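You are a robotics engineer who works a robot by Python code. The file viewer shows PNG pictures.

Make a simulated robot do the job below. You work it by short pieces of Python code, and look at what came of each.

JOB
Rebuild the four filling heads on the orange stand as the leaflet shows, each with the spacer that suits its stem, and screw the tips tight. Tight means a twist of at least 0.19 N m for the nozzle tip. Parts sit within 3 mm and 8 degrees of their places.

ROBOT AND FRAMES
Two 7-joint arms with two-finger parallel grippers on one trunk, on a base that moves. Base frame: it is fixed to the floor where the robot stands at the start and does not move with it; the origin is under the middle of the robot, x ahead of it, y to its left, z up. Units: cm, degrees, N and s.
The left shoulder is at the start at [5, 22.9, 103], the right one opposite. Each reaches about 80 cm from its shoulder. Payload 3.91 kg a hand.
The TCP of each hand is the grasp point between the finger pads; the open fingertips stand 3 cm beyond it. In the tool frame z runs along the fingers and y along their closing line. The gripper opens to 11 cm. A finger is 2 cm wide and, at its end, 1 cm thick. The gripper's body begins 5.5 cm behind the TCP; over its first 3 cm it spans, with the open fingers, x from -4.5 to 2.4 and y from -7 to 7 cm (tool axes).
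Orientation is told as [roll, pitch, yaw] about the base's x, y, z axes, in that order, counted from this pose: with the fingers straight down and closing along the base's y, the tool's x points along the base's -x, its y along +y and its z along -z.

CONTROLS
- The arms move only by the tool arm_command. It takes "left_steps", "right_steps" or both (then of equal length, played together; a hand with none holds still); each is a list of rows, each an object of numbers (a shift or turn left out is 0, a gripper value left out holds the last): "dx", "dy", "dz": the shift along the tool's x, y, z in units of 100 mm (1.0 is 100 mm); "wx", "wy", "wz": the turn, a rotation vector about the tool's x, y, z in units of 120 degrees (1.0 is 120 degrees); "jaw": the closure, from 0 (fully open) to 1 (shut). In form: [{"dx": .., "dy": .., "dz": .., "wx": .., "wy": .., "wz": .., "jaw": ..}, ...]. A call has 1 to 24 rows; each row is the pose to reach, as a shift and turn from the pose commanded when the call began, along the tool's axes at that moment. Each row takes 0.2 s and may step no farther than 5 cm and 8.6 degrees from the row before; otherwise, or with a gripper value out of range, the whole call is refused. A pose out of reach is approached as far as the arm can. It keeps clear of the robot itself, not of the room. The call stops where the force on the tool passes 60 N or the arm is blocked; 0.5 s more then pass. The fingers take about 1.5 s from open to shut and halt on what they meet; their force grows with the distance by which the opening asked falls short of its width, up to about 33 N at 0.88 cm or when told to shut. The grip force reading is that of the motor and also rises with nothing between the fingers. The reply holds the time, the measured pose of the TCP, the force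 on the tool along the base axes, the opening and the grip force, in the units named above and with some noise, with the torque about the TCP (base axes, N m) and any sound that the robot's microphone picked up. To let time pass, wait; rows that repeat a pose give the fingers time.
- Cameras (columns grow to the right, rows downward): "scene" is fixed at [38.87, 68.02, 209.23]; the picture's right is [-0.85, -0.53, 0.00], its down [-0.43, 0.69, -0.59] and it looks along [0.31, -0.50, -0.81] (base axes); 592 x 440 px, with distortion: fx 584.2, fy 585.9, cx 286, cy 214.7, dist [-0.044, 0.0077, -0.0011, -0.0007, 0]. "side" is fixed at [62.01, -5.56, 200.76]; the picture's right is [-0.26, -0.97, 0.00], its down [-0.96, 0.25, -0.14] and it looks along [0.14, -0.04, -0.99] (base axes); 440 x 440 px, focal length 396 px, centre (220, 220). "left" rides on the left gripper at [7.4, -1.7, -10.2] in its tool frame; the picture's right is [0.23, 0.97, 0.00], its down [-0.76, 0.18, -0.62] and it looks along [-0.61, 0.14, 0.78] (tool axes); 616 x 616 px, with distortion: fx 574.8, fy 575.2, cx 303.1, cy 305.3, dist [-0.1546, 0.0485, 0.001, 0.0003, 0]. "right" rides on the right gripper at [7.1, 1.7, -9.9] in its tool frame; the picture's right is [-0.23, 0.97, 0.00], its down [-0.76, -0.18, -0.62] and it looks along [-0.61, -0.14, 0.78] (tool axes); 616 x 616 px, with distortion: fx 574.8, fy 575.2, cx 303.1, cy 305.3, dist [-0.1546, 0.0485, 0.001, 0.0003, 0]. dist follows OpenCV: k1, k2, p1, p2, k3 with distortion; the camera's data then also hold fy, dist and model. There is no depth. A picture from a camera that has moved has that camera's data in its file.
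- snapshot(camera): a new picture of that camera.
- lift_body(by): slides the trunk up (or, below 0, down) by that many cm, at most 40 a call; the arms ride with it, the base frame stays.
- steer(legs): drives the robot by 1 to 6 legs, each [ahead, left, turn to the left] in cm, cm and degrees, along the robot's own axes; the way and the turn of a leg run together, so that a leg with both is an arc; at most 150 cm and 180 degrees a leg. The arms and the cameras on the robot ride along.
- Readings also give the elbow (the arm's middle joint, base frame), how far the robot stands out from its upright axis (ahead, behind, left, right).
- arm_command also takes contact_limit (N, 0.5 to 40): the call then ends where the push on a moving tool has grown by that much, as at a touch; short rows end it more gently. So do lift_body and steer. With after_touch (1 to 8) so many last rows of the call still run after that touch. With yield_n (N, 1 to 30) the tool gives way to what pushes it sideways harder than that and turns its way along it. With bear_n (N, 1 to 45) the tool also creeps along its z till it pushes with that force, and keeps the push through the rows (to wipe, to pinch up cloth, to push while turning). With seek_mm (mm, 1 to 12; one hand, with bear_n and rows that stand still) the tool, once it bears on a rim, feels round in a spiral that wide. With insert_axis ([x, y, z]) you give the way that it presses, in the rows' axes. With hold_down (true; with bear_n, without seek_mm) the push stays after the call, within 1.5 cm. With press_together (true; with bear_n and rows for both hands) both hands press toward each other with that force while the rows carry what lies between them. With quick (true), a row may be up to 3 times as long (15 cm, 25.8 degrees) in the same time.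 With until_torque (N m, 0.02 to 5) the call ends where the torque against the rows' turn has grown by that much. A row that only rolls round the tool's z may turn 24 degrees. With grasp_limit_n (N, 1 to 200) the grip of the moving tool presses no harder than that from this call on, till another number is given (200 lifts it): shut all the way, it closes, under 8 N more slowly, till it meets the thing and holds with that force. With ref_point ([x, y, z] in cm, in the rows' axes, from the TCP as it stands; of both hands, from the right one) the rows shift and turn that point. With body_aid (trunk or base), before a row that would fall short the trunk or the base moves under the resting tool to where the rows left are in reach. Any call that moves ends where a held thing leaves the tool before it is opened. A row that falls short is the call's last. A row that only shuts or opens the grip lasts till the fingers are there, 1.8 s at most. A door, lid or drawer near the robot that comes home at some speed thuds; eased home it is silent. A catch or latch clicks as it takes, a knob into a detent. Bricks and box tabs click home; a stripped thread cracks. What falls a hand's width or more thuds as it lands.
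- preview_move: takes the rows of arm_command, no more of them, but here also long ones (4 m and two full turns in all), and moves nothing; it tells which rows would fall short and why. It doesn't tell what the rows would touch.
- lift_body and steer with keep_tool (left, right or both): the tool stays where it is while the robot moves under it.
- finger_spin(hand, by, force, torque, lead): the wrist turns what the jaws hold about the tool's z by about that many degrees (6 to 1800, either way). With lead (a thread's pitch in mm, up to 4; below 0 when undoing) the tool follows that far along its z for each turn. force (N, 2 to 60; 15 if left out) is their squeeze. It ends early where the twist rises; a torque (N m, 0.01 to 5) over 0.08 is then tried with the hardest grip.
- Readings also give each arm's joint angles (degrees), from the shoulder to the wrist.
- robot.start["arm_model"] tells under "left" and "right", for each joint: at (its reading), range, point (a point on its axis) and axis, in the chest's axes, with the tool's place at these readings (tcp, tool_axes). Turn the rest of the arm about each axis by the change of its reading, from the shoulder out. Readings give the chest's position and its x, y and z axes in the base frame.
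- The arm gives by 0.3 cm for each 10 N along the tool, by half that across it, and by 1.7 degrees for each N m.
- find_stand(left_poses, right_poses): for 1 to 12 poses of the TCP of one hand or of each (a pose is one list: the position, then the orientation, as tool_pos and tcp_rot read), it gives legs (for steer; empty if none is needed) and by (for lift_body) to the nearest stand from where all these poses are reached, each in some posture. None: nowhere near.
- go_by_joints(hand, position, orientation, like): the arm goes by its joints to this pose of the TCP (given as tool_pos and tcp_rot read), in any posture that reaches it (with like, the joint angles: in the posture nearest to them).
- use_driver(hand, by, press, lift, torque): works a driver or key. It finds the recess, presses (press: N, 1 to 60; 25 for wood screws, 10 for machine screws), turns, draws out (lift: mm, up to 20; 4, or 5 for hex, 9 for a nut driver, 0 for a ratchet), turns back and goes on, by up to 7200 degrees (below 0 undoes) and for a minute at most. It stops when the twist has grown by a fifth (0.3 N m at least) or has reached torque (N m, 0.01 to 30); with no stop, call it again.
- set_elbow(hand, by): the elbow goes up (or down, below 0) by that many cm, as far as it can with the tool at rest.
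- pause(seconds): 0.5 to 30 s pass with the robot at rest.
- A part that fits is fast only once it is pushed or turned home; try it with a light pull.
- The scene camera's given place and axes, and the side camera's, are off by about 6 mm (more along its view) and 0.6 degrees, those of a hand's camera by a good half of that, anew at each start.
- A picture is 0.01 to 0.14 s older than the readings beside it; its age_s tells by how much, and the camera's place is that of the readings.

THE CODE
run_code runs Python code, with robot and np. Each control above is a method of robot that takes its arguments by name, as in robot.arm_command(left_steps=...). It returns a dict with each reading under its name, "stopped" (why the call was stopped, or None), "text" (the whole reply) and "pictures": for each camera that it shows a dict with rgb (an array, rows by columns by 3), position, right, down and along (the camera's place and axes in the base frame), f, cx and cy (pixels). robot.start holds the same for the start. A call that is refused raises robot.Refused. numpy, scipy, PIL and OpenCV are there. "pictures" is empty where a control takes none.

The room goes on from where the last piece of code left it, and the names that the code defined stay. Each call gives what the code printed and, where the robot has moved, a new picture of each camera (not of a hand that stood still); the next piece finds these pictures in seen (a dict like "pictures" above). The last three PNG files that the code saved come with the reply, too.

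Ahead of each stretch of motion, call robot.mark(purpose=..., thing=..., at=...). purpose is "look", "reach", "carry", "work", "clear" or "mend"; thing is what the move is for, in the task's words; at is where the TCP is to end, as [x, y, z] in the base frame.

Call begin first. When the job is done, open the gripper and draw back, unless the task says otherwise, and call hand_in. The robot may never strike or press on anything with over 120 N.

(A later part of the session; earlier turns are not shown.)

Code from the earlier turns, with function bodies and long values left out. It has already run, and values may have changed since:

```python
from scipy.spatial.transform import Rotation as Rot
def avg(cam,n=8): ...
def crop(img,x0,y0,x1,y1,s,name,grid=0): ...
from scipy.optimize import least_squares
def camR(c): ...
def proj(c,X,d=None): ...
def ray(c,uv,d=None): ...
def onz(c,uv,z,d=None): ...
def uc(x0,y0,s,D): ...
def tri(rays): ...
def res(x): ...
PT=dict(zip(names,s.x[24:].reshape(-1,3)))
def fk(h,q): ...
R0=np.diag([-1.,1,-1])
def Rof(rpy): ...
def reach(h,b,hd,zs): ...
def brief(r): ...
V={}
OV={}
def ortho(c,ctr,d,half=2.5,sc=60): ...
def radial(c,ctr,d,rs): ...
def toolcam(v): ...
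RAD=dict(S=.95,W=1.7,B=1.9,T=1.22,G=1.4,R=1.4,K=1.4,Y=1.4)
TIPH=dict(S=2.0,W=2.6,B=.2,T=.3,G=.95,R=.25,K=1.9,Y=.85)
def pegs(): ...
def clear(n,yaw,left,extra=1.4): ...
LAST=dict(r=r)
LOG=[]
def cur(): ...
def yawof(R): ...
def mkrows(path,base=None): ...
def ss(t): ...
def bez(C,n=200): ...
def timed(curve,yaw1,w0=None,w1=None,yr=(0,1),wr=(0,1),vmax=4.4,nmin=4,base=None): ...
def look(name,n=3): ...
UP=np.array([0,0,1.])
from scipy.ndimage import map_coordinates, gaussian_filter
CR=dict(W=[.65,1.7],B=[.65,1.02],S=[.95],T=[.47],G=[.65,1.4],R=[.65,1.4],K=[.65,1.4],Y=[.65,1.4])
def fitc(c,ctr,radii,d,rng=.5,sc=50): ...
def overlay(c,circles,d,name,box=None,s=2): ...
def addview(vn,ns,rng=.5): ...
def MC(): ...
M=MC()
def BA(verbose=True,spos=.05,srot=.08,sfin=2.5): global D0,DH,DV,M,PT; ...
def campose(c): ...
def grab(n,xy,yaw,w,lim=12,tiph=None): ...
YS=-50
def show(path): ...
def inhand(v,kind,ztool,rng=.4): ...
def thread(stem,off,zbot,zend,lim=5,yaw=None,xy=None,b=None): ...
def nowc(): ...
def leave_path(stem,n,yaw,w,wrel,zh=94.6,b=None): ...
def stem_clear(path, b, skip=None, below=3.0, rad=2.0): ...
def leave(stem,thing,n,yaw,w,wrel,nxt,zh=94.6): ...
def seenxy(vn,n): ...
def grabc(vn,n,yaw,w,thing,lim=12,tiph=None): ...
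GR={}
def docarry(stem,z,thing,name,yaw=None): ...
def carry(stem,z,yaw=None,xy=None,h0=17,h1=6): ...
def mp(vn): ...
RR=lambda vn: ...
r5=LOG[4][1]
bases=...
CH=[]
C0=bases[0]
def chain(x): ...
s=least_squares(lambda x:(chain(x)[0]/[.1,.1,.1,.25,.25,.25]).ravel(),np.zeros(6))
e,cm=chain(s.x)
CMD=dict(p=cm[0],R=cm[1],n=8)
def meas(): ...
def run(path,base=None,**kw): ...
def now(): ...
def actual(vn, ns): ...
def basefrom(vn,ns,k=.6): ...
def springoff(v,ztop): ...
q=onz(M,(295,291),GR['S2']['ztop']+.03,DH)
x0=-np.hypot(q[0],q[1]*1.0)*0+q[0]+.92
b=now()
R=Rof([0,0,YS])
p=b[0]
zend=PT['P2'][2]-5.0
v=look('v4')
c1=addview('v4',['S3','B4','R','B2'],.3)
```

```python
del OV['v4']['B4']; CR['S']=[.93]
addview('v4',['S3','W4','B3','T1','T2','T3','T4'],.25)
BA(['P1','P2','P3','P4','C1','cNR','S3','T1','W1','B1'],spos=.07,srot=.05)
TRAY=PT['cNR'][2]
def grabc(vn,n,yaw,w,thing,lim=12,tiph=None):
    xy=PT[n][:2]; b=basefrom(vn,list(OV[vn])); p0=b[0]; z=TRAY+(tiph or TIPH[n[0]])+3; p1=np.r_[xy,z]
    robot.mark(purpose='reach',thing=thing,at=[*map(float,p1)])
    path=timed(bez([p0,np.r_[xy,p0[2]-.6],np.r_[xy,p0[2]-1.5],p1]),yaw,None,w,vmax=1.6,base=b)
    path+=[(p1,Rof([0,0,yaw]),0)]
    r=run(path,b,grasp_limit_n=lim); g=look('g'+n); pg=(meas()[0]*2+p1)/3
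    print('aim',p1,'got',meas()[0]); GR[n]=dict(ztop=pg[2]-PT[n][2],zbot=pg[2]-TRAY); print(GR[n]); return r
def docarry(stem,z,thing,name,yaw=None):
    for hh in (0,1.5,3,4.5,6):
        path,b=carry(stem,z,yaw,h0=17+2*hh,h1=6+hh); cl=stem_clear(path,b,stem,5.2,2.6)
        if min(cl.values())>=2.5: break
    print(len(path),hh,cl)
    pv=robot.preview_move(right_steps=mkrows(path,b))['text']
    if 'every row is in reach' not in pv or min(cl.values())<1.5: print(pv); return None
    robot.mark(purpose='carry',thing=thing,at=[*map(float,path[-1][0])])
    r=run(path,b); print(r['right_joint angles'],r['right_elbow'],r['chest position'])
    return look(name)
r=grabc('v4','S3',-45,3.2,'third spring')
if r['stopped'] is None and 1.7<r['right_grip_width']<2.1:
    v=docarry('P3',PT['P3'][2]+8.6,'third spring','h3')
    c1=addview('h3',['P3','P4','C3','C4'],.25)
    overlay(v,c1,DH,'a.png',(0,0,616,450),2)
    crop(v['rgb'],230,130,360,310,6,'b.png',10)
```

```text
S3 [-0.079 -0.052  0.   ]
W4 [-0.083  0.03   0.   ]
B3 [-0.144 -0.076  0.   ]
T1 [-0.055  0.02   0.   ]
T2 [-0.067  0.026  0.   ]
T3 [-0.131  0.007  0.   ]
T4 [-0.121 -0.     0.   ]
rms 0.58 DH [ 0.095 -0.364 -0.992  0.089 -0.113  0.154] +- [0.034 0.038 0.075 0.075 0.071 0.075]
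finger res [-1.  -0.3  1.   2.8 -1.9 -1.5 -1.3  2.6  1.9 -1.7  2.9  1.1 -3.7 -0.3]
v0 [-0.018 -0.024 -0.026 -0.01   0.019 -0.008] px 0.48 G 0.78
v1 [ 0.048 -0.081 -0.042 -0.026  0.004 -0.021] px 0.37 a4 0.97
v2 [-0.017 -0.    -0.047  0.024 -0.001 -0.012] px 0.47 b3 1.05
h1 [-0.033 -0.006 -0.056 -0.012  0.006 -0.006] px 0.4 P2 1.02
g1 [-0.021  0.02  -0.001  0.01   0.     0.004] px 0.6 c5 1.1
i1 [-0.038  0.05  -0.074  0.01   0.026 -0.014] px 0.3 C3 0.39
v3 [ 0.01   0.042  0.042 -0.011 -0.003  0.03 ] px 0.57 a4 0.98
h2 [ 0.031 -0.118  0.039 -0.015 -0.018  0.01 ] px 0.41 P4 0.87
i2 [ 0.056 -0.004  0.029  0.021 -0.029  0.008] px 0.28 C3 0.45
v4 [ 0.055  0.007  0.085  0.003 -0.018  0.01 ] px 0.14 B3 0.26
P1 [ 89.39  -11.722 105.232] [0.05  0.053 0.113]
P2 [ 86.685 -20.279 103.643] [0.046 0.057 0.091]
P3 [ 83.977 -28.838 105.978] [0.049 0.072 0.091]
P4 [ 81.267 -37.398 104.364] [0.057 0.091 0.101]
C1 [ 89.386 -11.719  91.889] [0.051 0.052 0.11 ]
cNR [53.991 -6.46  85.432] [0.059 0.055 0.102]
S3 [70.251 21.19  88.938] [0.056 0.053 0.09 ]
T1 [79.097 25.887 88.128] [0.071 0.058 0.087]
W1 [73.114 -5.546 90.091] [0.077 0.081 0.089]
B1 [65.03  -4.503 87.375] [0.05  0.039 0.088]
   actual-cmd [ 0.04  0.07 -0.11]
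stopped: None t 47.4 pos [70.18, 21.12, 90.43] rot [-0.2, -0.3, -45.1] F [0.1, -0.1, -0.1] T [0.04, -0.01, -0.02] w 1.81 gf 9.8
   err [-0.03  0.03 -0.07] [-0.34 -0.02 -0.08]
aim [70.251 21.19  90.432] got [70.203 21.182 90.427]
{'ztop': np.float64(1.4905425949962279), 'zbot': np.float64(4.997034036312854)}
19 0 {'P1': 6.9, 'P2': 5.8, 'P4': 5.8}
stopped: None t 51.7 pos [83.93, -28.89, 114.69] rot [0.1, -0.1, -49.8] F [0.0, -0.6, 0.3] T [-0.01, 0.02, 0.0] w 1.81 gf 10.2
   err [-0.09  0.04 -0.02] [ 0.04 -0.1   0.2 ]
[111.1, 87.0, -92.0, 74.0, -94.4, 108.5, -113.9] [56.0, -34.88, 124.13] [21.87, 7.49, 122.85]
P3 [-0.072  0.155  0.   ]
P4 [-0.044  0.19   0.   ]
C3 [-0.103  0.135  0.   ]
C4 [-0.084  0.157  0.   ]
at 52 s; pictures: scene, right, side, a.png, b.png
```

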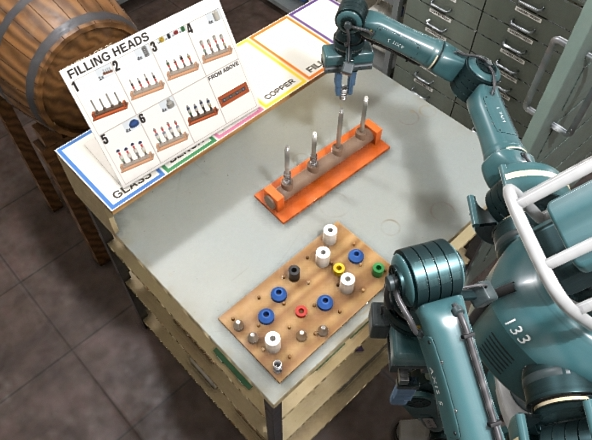

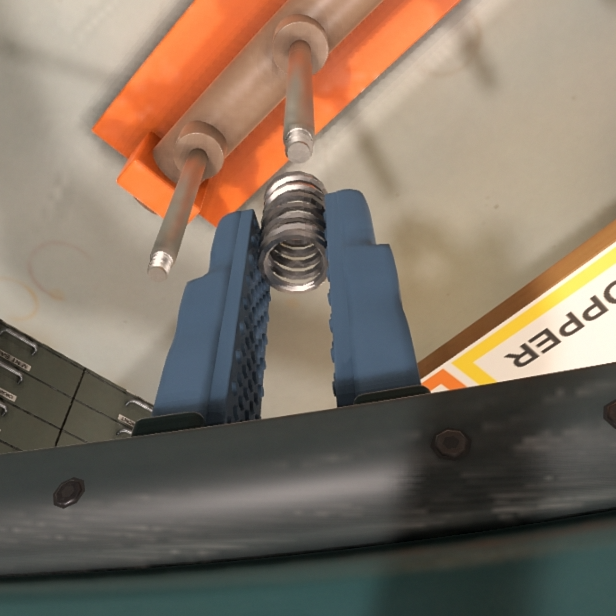

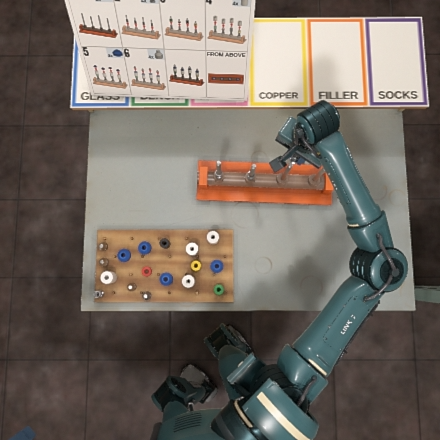

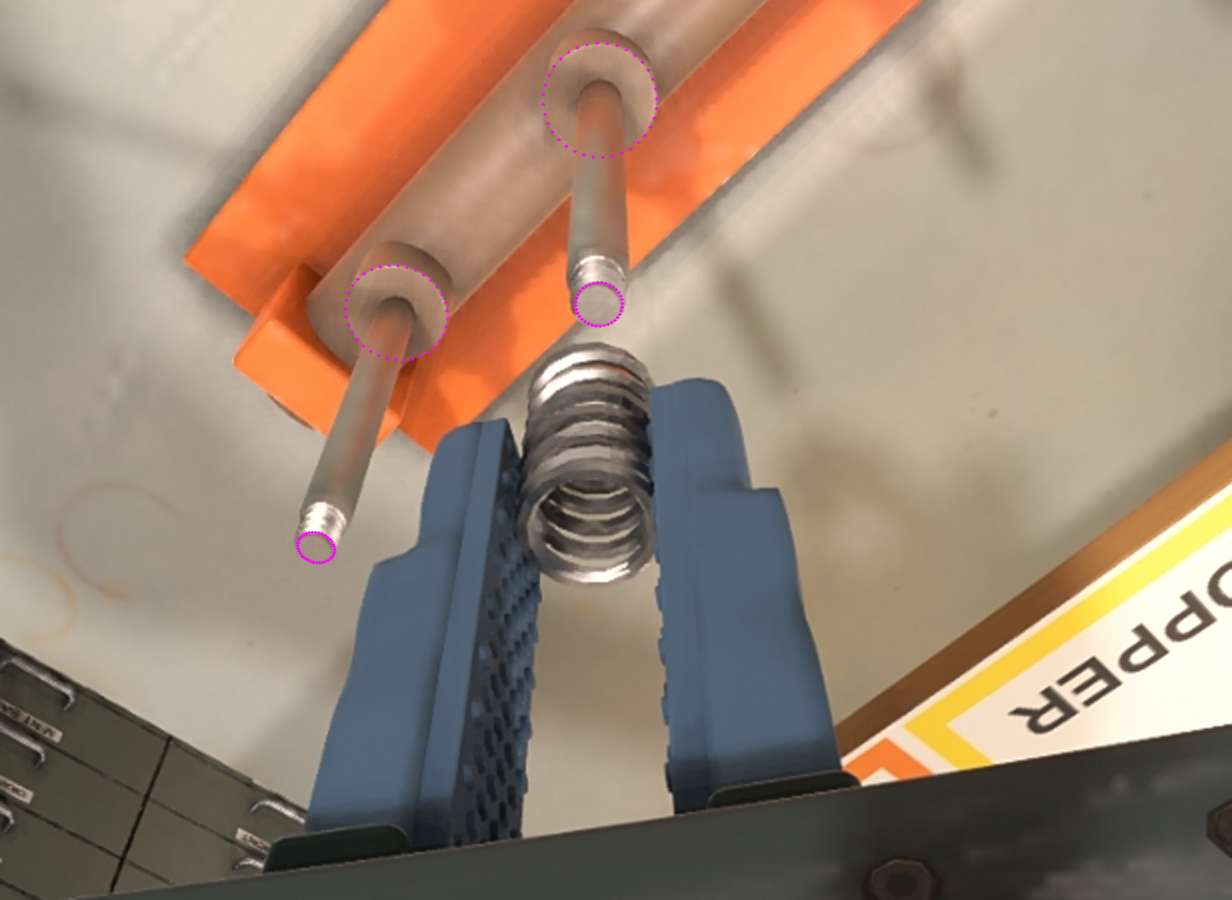

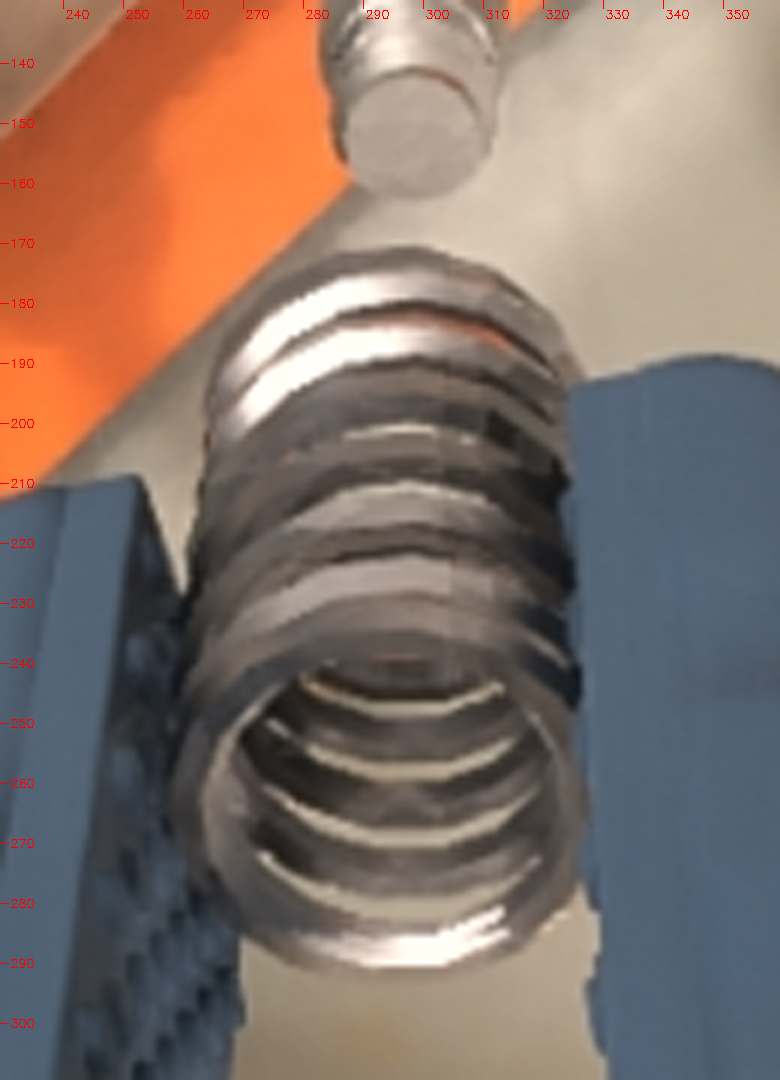

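```python
def leave_path(stem,n,yaw,w,wrel,zh=94.6,b=None,hh=0):
    b=b or now(); p0=b[0]; zc=PT[stem][2]+3+.3
    p1=np.r_[PT[n][:2],zh]; a=np.r_[p0[:2],max(zc-1.0,p0[2]+.3)]
    C=[a,a+UP*(4.5+hh),np.r_[a[:2]*.8+p1[:2]*.2,114.5+hh],np.r_[a[:2]*.25+p1[:2]*.75,112+hh],p1+UP*8,p1]
    curve=np.vstack([np.linspace(p0,a,40)[:-1],bez(C)])
    L=np.linalg.norm(np.diff(curve,axis=0),axis=1).sum(); u0=(a[2]-p0[2]+2.5)/L
    path=timed(curve,yaw,wrel,w,yr=(u0,.95),wr=(u0,.8),base=b,vmax=4.4)
    return path,b
def leave(stem,thing,n,yaw,w,wrel,nxt,zh=94.6,opened=False):
    if not opened:
        b=now(); robot.mark(purpose='clear',thing=thing,at=[*map(float,b[0])])
        run([(b[0],b[1],wrel)],b)
    for hh in (0,1.5,3,4.5,6):
        path,b=leave_path(stem,n,yaw,w,wrel,zh,hh=hh); cl=stem_clear(path,b,stem,3,max(w,wrel)/2+1.5)
        if min(cl.values())>=2.2: break
    print(len(path),hh,cl)
    pv=robot.preview_move(right_steps=mkrows(path,b))['text']
    if 'every row is in reach' not in pv or min(cl.values())<1.5: print(pv); return None
    robot.mark(purpose='reach',thing=nxt,at=[*map(float,path[-1][0])])
    r=run(path,b); print(r['right_joint angles'],r['right_elbow'],r['chest position']); return r
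BA(['P1','P2','P3','P4','C1'],spos=.07,srot=.05)
b=basefrom('h3',['P3','C3','P4','C4'])
robot.mark(purpose='carry',thing='third spring',at=[*map(float,PT['P3']-[0,0,5.05])])
r,t=thread('P3',[.04,0],GR['S3']['zbot'],PT['P3'][2]-5.05,b=b,lim=9)
v=look('i3'); crop(v['rgb'],180,100,440,420,3,'b.png',20)
if r['stopped'] is None:
    r=leave('P3','third spring','S4',-30,3.4,3.4,'fourth spring')
    v=look('v5'); c1=addview('v5',['S4','W4'],.3)
    overlay(v,c1,DH,'a.png',(0,0,616,450),2)
```

```text
rms 0.58 DH [ 0.083 -0.333 -0.998  0.087 -0.125  0.133] +- [0.034 0.038 0.075 0.071 0.068 0.071]
finger res [-0.9 -0.2  1.1  2.8 -2.  -1.5 -1.4  2.6  1.9 -1.6  2.9  1.2 -3.7 -0.2]
v0 [-0.008 -0.028 -0.024 -0.012  0.015 -0.007] px 0.47 G 0.8
v1 [ 0.036 -0.091 -0.035 -0.028  0.007 -0.017] px 0.37 a4 0.97
v2 [-0.016 -0.001 -0.049  0.023 -0.001 -0.011] px 0.47 b3 1.06
h1 [-0.043 -0.03  -0.052 -0.02   0.009 -0.004] px 0.4 P2 1.0
g1 [-0.019  0.021 -0.004  0.01   0.     0.005] px 0.61 c5 1.12
i1 [-0.046  0.033 -0.084  0.008  0.029 -0.014] px 0.31 C3 0.43
v3 [ 0.016  0.038  0.039 -0.011 -0.003  0.03 ] px 0.57 a4 0.98
h2 [ 0.031 -0.154  0.04  -0.019 -0.014  0.014] px 0.44 P4 0.98
i2 [ 0.06  -0.029  0.015  0.015 -0.023  0.009] px 0.25 C3 0.36
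v4 [ 0.058  0.011  0.086  0.004 -0.018  0.012] px 0.14 B3 0.25
h3 [ 0.003  0.096  0.01   0.023 -0.012 -0.017] px 0.28 C3 0.38
P1 [ 89.367 -11.717 105.27 ] [0.05  0.051 0.113]
P2 [ 86.667 -20.259 103.677] [0.044 0.053 0.09 ]
P3 [ 83.965 -28.802 106.006] [0.045 0.065 0.089]
P4 [ 81.261 -37.346 104.389] [0.051 0.082 0.095]
C1 [ 89.365 -11.714  91.936] [0.05  0.05  0.107]
   actual-cmd [-0.07  0.04 -0.02]
target [ 83.991 -28.833] rows 18
stopped: None t 57.9 pos [84.1, -28.9, 100.99] rot [0.1, -0.1, -49.8] F [-1.2, 1.1, 1.0] T [0.02, 0.02, -0.03] w 1.8 gf 9.2
   err [ 0.04 -0.02 -0.1 ] [-0.04 -0.15  0.18]
stopped: None t 58.7 pos [84.1, -28.91, 100.99] rot [0.1, -0.2, -49.8] F [0.6, -0.2, -0.2] T [0.03, 0.01, -0.01] w 3.36 gf 0.1
   err [ 0.04 -0.03 -0.08] [-0.08 -0.16  0.14]
22 0 {'P1': 6.3, 'P2': 3.8, 'P4': 5.1}
stopped: None t 63.6 pos [66.26, 29.71, 94.51] rot [0.2, 0.0, -30.1] F [-0.5, 0.0, 0.3] T [0.06, 0.0, -0.02] w 3.36 gf 0.1
   err [ 0.11 -0.04 -0.14] [ 0.2  -0.08 -0.19]
[85.5, 14.1, -100.9, 78.6, -92.1, 77.3, -54.7] [66.85, 0.47, 120.36] [21.86, 7.5, 122.8]
S4 [-0.061  0.061  0.   ]
W4 [-0.182  0.09   0.   ]
at 64 s; pictures: scene, right, side, b.png, a.png
```

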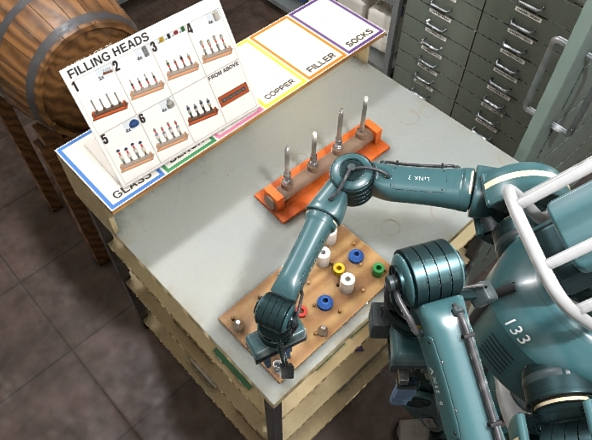

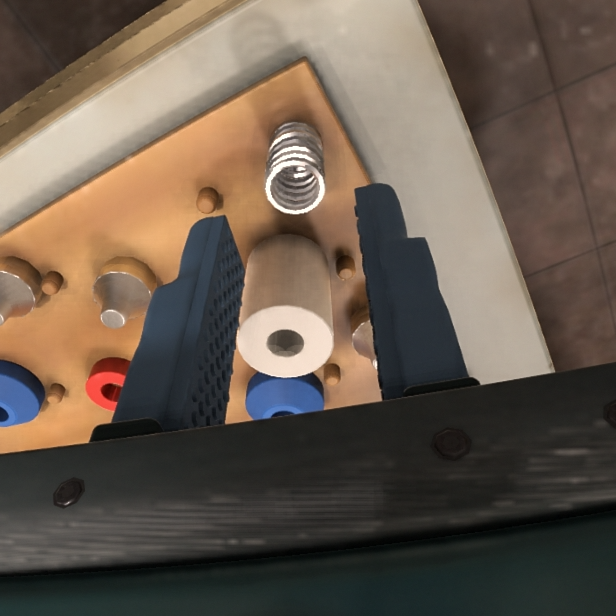

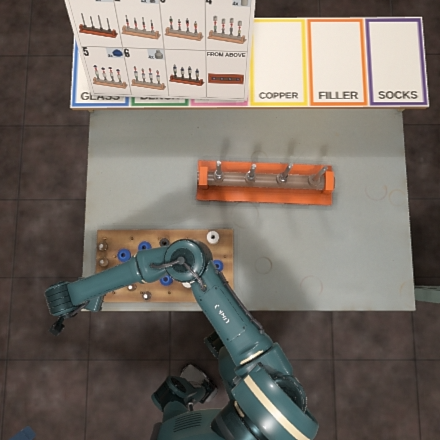

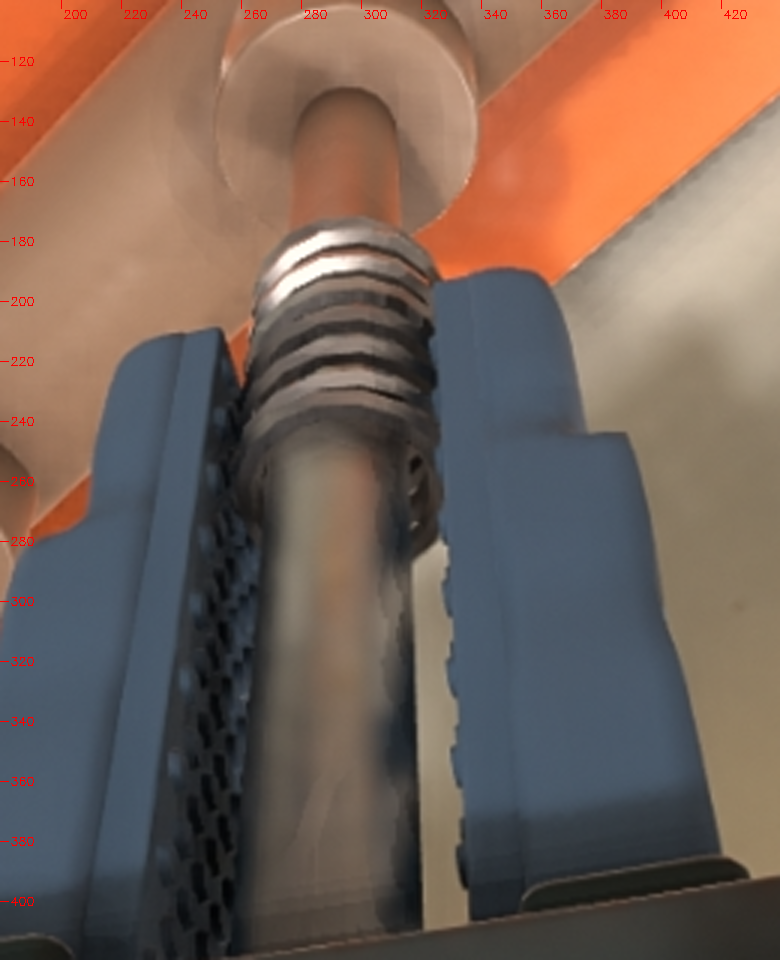

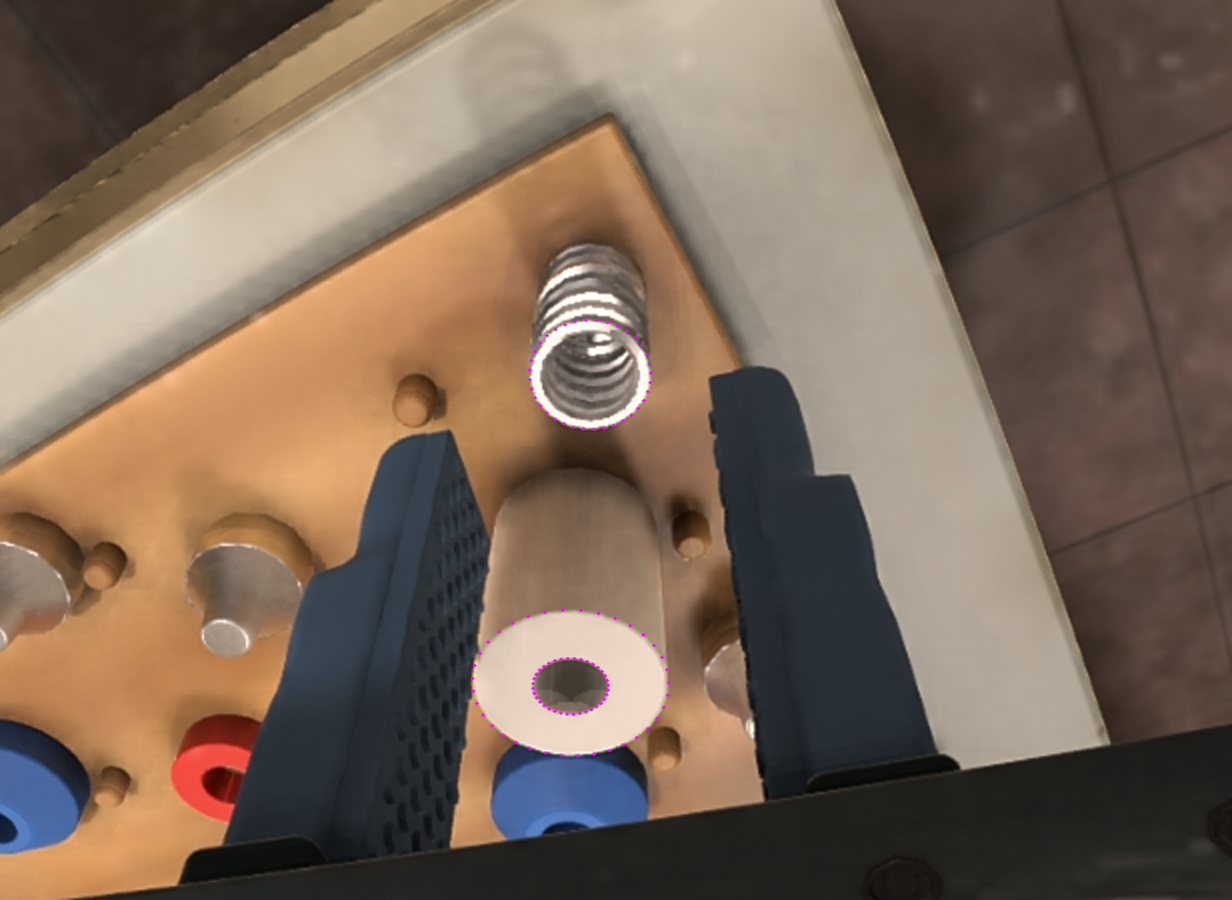

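```python
addview('v5',['T3'],.25); OV['v5'].update(uc(0,0,2,dict(cNL=(611,118),d1=(413,406))))
addview('i3',['C3','C4'],.3)
BA(['P1','P2','P3','P4','C1','cNR','S4'],spos=.07,srot=.05)
TRAY=PT['cNR'][2]
r=grabc('v5','S4',-30,3.4,'fourth spring')
if r['stopped'] is None and 1.7<r['right_grip_width']<2.1:
    v=docarry('P4',PT['P4'][2]+8.6,'fourth spring','h4')
    c1=addview('h4',['P4','C4'],.25)
    overlay(v,c1,DH,'a.png',(0,0,616,450),2)
    crop(v['rgb'],230,130,360,310,6,'b.png',10)
```

```text
T3 [-0.152  0.131  0.   ]
C3 [-0.051 -0.018  0.   ]
C4 [-0.04   0.023  0.   ]
rms 0.59 DH [ 0.085 -0.311 -1.029  0.094 -0.143  0.147] +- [0.033 0.037 0.075 0.07  0.064 0.065]
finger res [-0.8 -0.1  1.1  2.8 -2.4 -1.3 -1.8  2.7  1.8 -1.5  2.8  1.2 -4.  -0.1]
v0 [-0.02  -0.04  -0.022 -0.018  0.021 -0.007] px 0.48 G 0.8
v1 [ 0.037 -0.102 -0.039 -0.034  0.009 -0.027] px 0.38 a4 0.99
v2 [-0.013 -0.012 -0.049  0.021 -0.001 -0.011] px 0.48 b3 1.09
h1 [-0.048 -0.038 -0.051 -0.023  0.01  -0.005] px 0.4 P2 1.0
g1 [-0.015  0.009 -0.004  0.009 -0.     0.004] px 0.61 c5 1.13
i1 [-0.05   0.021 -0.079  0.005  0.029 -0.015] px 0.31 C3 0.44
v3 [ 0.005  0.021  0.037 -0.014 -0.001  0.029] px 0.56 a4 0.97
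h2 [ 0.025 -0.158  0.044 -0.021 -0.012  0.014] px 0.45 P4 0.98
i2 [ 0.054 -0.037  0.023  0.013 -0.023  0.008] px 0.22 C3 0.35
v4 [ 0.044 -0.014  0.083  0.003 -0.021  0.011] px 0.14 B3 0.24
h3 [-0.005  0.098  0.015  0.022 -0.01  -0.016] px 0.27 C3 0.35
v5 [ 0.036  0.097 -0.001  0.021 -0.012  0.016] px 0.33 S4 0.49
i3 [ 0.037  0.017 -0.023  0.005 -0.004  0.   ] px 0.17 C4 0.18
P1 [ 89.369 -11.716 105.288] [0.047 0.049 0.112]
P2 [ 86.669 -20.265 103.696] [0.042 0.05  0.089]
P3 [ 83.969 -28.814 106.026] [0.042 0.06  0.088]
P4 [ 81.266 -37.364 104.41 ] [0.047 0.076 0.094]
C1 [ 89.368 -11.713  91.946] [0.047 0.048 0.103]
cNR [54.002 -6.452 85.466] [0.057 0.053 0.096]
S4 [66.144 29.816 89.004] [0.056 0.054 0.086]
   actual-cmd [ 0.16 -0.03 -0.1 ]
stopped: None t 66.4 pos [66.11, 29.78, 90.52] rot [0.1, 0.0, -29.9] F [-0.6, -0.3, -0.2] T [0.0, 0.03, -0.01] w 1.83 gf 10.0
   err [-0.   -0.06 -0.  ] [ 0.13 -0.06  0.12]
aim [66.144 29.816 90.466] got [66.049 29.776 90.522]
{'ztop': np.float64(1.4997163678933276), 'zbot': np.float64(5.0374866021494)}
24 0 {'P1': 10.4, 'P2': 7.5, 'P3': 3.9}
stopped: None t 71.7 pos [81.35, -37.38, 113.06] rot [-0.2, -0.3, -49.9] F [-0.5, -0.4, -1.0] T [0.0, -0.02, -0.01] w 1.83 gf 9.4
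   err [ 0.07 -0.01 -0.02] [-0.25 -0.05  0.14]
[102.1, 94.4, -81.9, 69.2, -98.5, 108.4, -126.7] [52.81, -36.91, 123.05] [21.81, 7.53, 122.57]
P4 [-0.016 -0.13   0.   ]
C4 [-0.04  -0.076  0.   ]
at 72 s; pictures: scene, right, side, a.png, b.png
```

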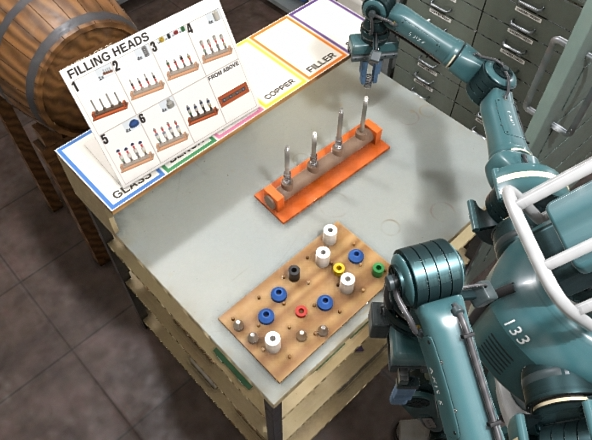

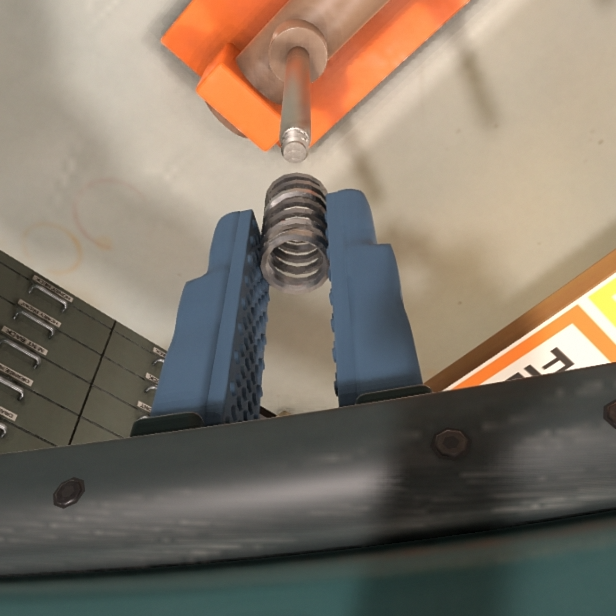

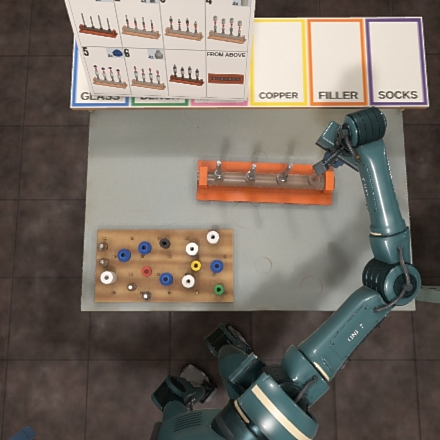

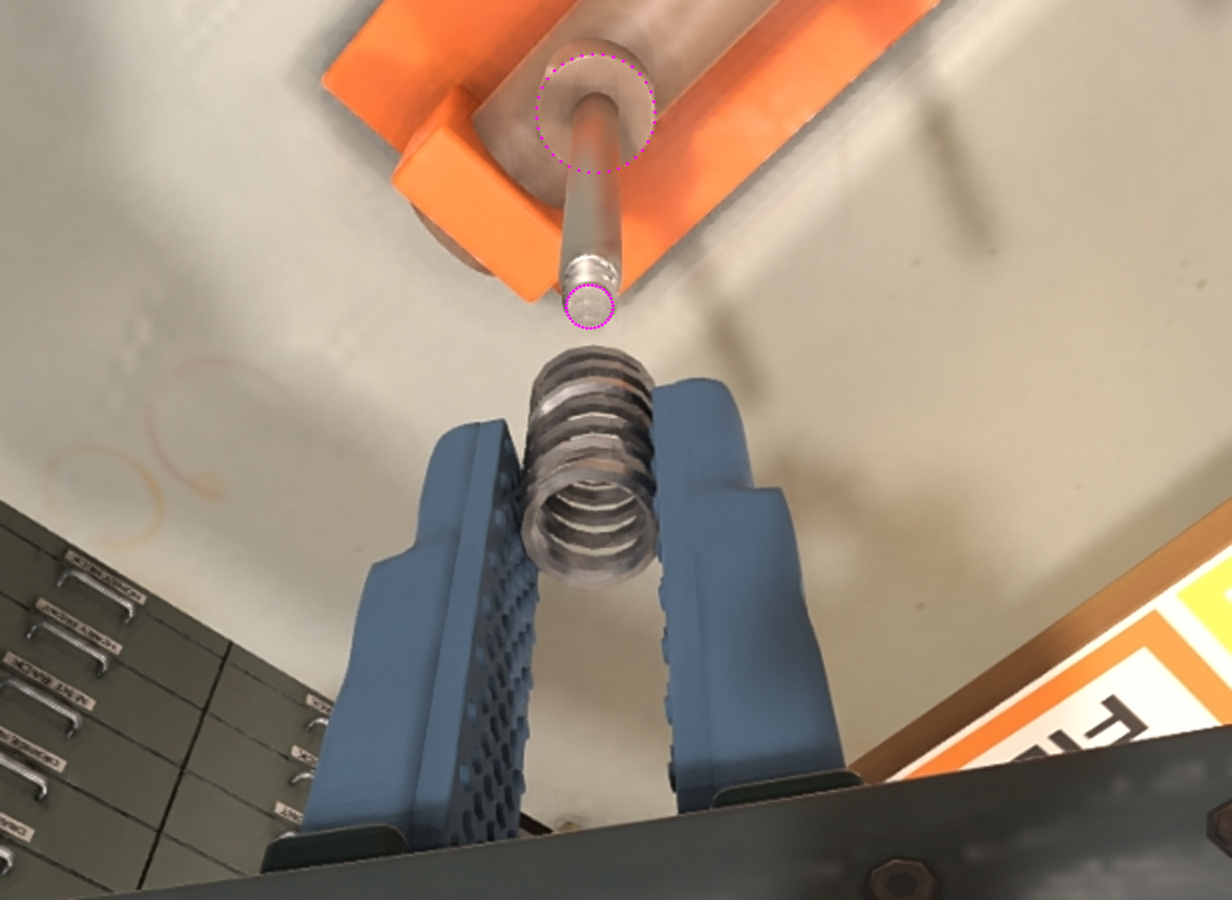

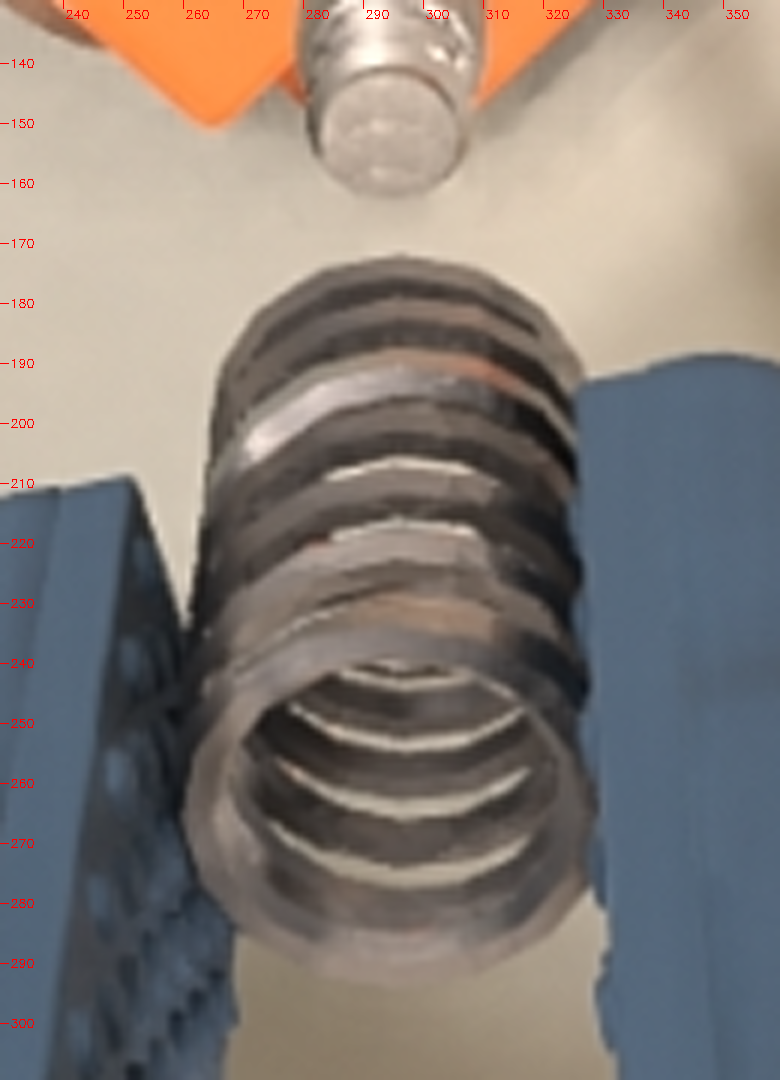

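```python
OV['h4'].update(uc(0,0,2,dict(oNR=(322,80))))
BA(['P1','P2','P3','P4','C1'],spos=.07,srot=.05)
b=basefrom('h4',['P4','C4'])
robot.mark(purpose='carry',thing='fourth spring',at=[*map(float,PT['P4']-[0,0,5.05])])
r,t=thread('P4',[.0,0],GR['S4']['zbot'],PT['P4'][2]-5.05,b=b,lim=9)
v=look('i4'); crop(v['rgb'],180,100,440,420,3,'b.png',20)
if r['stopped'] is None:
    r=leave('P4','fourth spring','G',-28,4.2,3.4,'green spacer')
    v=look('v6'); c1=addview('v6',['G'],.3)
    overlay(v,c1,DH,'a.png',(0,0,616,450),2)
```

```text
rms 0.6 DH [ 0.094 -0.307 -1.049  0.123 -0.133  0.146] +- [0.033 0.037 0.075 0.068 0.063 0.062]
finger res [-0.6 -0.1  1.3  2.8 -2.6 -1.2 -2.   2.8  1.9 -1.4  2.8  1.2 -4.1  0. ]
v0 [-0.021 -0.051 -0.023 -0.022  0.022 -0.006] px 0.48 G 0.79
v1 [ 0.038 -0.103 -0.046 -0.037  0.009 -0.026] px 0.38 a4 1.02
v2 [-0.018 -0.012 -0.05   0.021 -0.    -0.011] px 0.47 b3 1.05
h1 [-0.042 -0.032 -0.062 -0.024  0.011 -0.003] px 0.4 P2 1.02
g1 [-0.021  0.01  -0.005  0.009  0.     0.004] px 0.61 c5 1.12
i1 [-0.046  0.019 -0.074  0.005  0.028 -0.016] px 0.31 C3 0.44
v3 [ 0.005  0.023  0.033 -0.014 -0.001  0.027] px 0.56 a4 1.0
h2 [ 0.023 -0.137  0.031 -0.03  -0.006  0.009] px 0.49 P4 1.09
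i2 [ 0.047 -0.029  0.031  0.014 -0.024  0.007] px 0.23 C3 0.37
v4 [ 0.045 -0.014  0.08   0.002 -0.022  0.01 ] px 0.14 B3 0.25
h3 [-0.021  0.133  0.002  0.019 -0.008 -0.014] px 0.28 C3 0.34
v5 [ 0.04   0.095  0.     0.021 -0.013  0.015] px 0.32 S4 0.49
i3 [ 0.021  0.035 -0.016  0.008 -0.002  0.   ] px 0.14 C4 0.16
h4 [ 0.036 -0.05   0.019  0.016 -0.009  0.003] px 0.33 P4 0.43
P1 [ 89.385 -11.722 105.29 ] [0.046 0.049 0.111]
P2 [ 86.681 -20.287 103.698] [0.041 0.047 0.088]
P3 [ 83.974 -28.854 106.034] [0.04  0.053 0.087]
P4 [ 81.267 -37.422 104.43 ] [0.044 0.065 0.092]
C1 [ 89.383 -11.72   91.939] [0.046 0.048 0.1  ]
   actual-cmd [ 0.06  0.06 -0.04]
target [ 81.267 -37.422] rows 18
stopped: None t 77.9 pos [81.37, -37.32, 99.54] rot [0.0, -0.2, -49.9] F [0.0, -0.2, 0.1] T [-0.03, 0.03, -0.01] w 1.83 gf 9.8
   err [0.12 0.11 0.06] [-0.13 -0.1   0.05]
stopped: None t 78.4 pos [81.38, -37.3, 99.59] rot [0.0, -0.2, -49.9] F [0.3, -1.2, -0.3] T [0.04, 0.0, 0.02] w 3.37 gf 0.0
   err [0.11 0.11 0.11] [-0.11 -0.09  0.04]
17 0 {'P1': 16.8, 'P2': 9.8, 'P3': 2.8}
stopped: None t 82.3 pos [58.61, -3.34, 94.69] rot [-0.2, -0.1, -28.2] F [0.0, 0.6, -0.4] T [0.07, 0.0, -0.03] w 4.15 gf 0.0
   err [-0.02  0.01  0.05] [-0.23 -0.02 -0.17]
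[81.6, 79.6, -105.3, 141.9, -109.9, 77.1, -57.1] [58.99, -32.43, 121.15] [21.93, 7.42, 122.71]
G [-0.139 -0.088  0.   ]
at 82 s; pictures: scene, right, side, b.png, a.png
```

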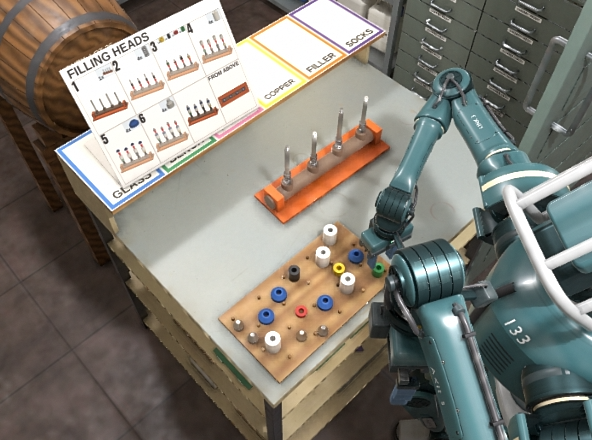

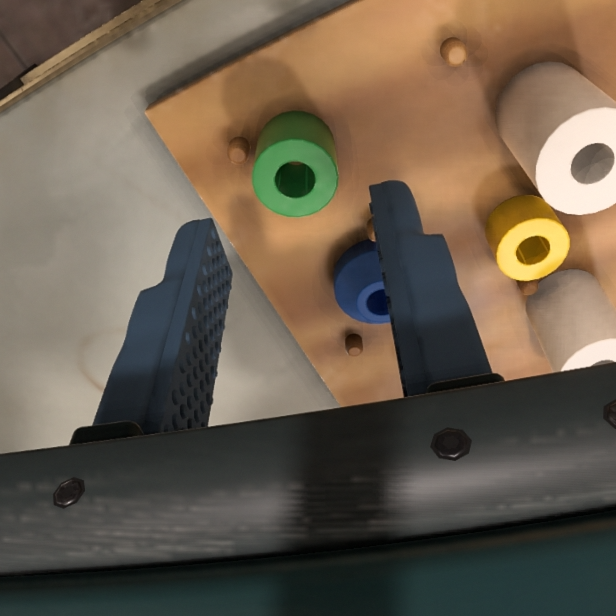

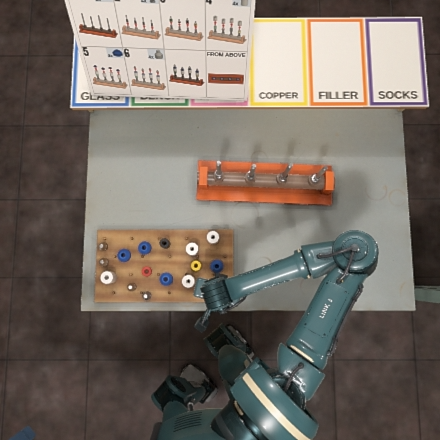

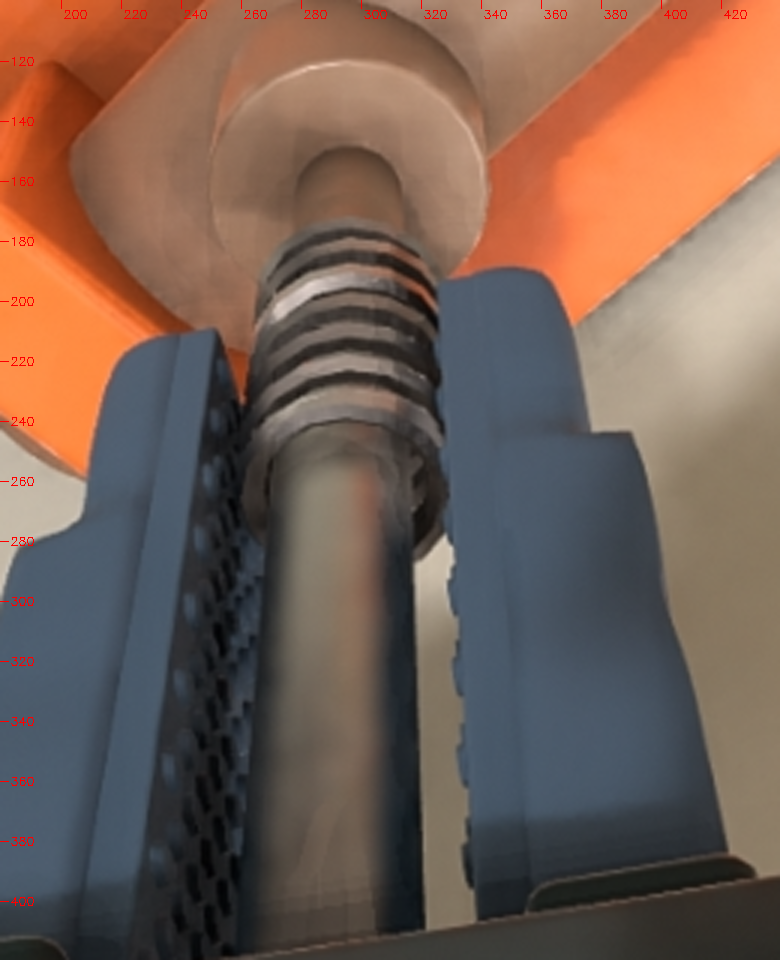

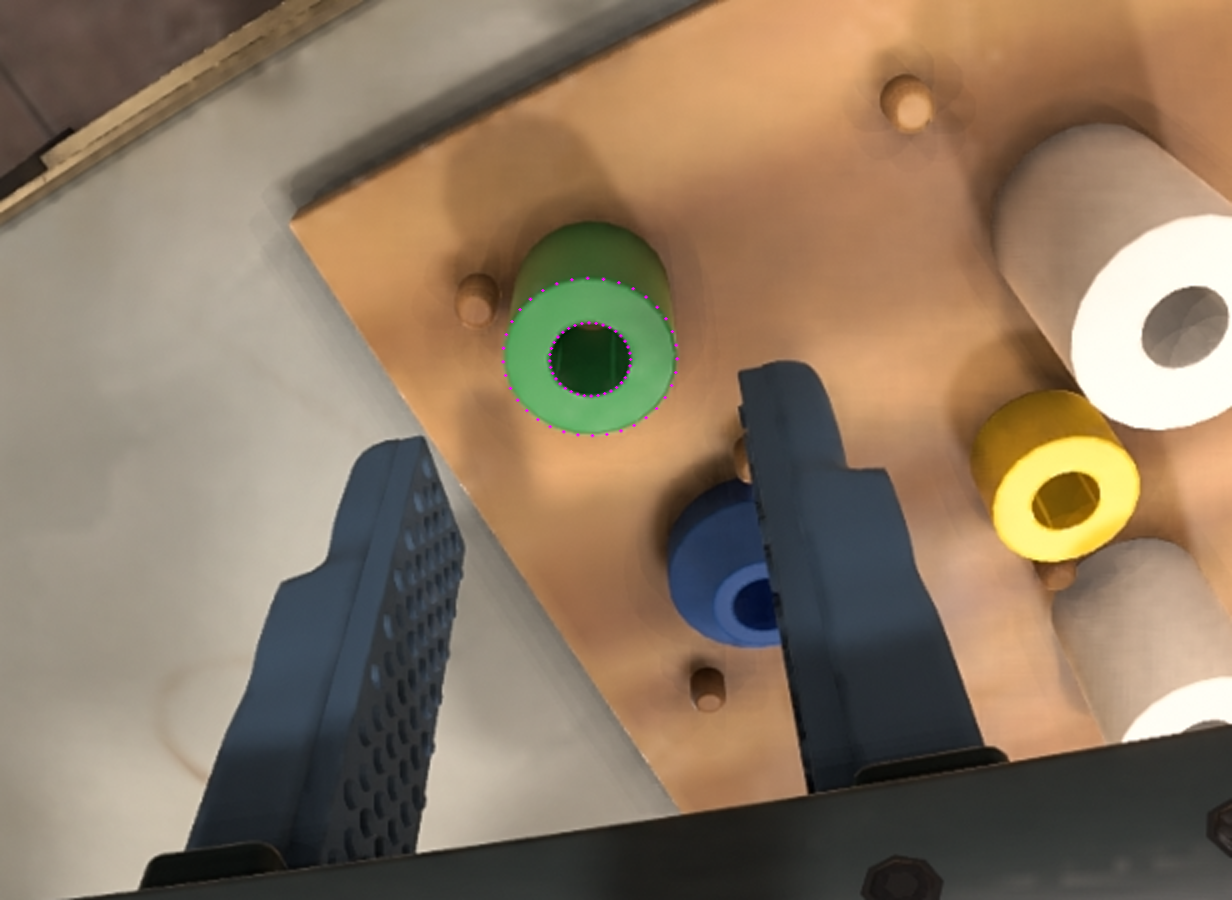

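```python
addview('v6',['Y','W3'],.3); OV['v6'].update(uc(0,0,2,dict(cNR=(291,222),d4=(912,112),d5=(474,309),b5=(708,697))))
addview('i4',['C4'],.3)
BA(['P1','P2','P3','P4','C1','cNR','G','R','K','Y'],spos=.07,srot=.05)
TRAY=PT['cNR'][2]; TIPH.update(G=1.4,K=2.15,Y=.9,R=.25)
def hoverview(n,stem,vn,names,kind=None):
    v=V[vn]; c1=addview(vn,names,.25); q,c=inhand(v,kind or n[0],GR[n]['ztop']); print('in hand',q); GR[n]['off']=q
    overlay(v,c1,DH,'a.png',(0,0,616,450),2)
    overlay(c,[(q,x) for x in CR[kind or n[0]]]+[(np.r_[q[:2],GR[n]['zbot']],RAD[n[0]])],DH,'b.png',(200,110,400,360),4)
r=grabc('v6','G',-28,4.2,'green spacer')
if r['stopped'] is None and 2.5<r['right_grip_width']<3:
    v=docarry('P1',PT['P1'][2]+GR['G']['zbot']+4.4,'green spacer','hG')
    hoverview('G','P1','hG',['P1','P2','P3'])
```

```text
Y [-0.073 -0.082  0.   ]
W3 [-0.142 -0.088  0.   ]
C4 [ 0.03 -0.03  0.  ]
rms 0.6 DH [ 0.11  -0.292 -1.081  0.12  -0.132  0.165] +- [0.033 0.037 0.075 0.064 0.06  0.059]
finger res [-0.5 -0.1  1.3  2.7 -3.2 -0.9 -2.6  2.9  1.8 -1.3  2.7  1.2 -4.4  0.2]
v0 [-0.034 -0.054 -0.034 -0.02   0.027 -0.013] px 0.47 B1 0.65
v1 [ 0.039 -0.099 -0.041 -0.036  0.008 -0.026] px 0.38 a4 1.02
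v2 [-0.019 -0.02  -0.062  0.024  0.001 -0.004] px 0.52 b3 1.25
h1 [-0.042 -0.03  -0.062 -0.023  0.009 -0.004] px 0.4 P2 1.03
g1 [-0.024  0.    -0.022  0.006 -0.001  0.012] px 0.72 c5 1.31
i1 [-0.048  0.02  -0.074  0.005  0.029 -0.016] px 0.31 C3 0.44
v3 [-0.005  0.021  0.031 -0.014  0.001  0.029] px 0.58 b3 1.05
h2 [ 0.022 -0.133  0.031 -0.029 -0.007  0.009] px 0.49 P4 1.08
i2 [ 0.044 -0.026  0.033  0.015 -0.026  0.007] px 0.24 C3 0.37
v4 [ 0.035 -0.022  0.08   0.001 -0.02   0.009] px 0.14 B3 0.24
h3 [-0.022  0.141  0.003  0.02  -0.01  -0.015] px 0.29 C3 0.37
v5 [ 0.032  0.084 -0.002  0.02  -0.011  0.015] px 0.31 S4 0.5
i3 [ 0.02   0.041 -0.015  0.009 -0.002  0.001] px 0.14 C4 0.16
h4 [ 0.036 -0.04   0.022  0.018 -0.01   0.003] px 0.33 P4 0.42
v6 [ 0.123  0.017  0.023 -0.006 -0.007 -0.006] px 0.32 d5 0.57
i4 [-0.013 -0.022 -0.005 -0.004  0.002  0.001] px 0.04 C4 0.04
P1 [ 89.394 -11.709 105.325] [0.045 0.049 0.111]
P2 [ 86.691 -20.278 103.732] [0.04  0.046 0.088]
P3 [ 83.987 -28.848 106.068] [0.039 0.05  0.088]
P4 [ 81.281 -37.419 104.464] [0.042 0.061 0.092]
C1 [ 89.392 -11.708  91.971] [0.045 0.048 0.099]
cNR [53.988 -6.424 85.495] [0.043 0.045 0.091]
G [58.514 -3.329 88.271] [0.041 0.036 0.089]
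R [68.808 15.391 86.658] [0.046 0.048 0.091]
K [75.131  8.214 89.004] [0.059 0.058 0.117]
Y [66.722  1.264 87.434] [0.041 0.039 0.083]
   actual-cmd [-0.01  0.1   0.02]
stopped: None t 85.1 pos [58.58, -3.43, 89.79] rot [-0.2, -0.1, -28.1] F [-0.3, -0.3, 0.1] T [0.01, -0.01, -0.03] w 2.71 gf 9.8
   err [ 0.03  0.03 -0.02] [-0.25 -0.04 -0.07]
aim [58.514 -3.329 89.895] got [58.55  -3.363 89.862]
{'ztop': np.float64(1.6019917666952495), 'zbot': np.float64(4.3776739983820505)}
14 0 {'P2': 5.8, 'P3': 14.8, 'P4': 23.7}
stopped: None t 88.4 pos [89.45, -11.69, 114.17] rot [0.1, 0.2, -49.8] F [0.4, -0.3, 0.0] T [0.04, 0.01, 0.07] w 2.71 gf 10.0
   err [0.09 0.05 0.08] [0.18 0.02 0.21]
[101.4, 64.3, -86.8, 67.2, -90.5, 104.3, -97.2] [64.21, -25.61, 125.51] [21.85, 7.52, 122.61]
P1 [0.001 0.083 0.   ]
P2 [0.015 0.156 0.   ]
P3 [-0.025  0.15   0.   ]
in hand [0.042 0.012 1.602]
at 88 s; pictures: scene, right, side, a.png, b.png
```

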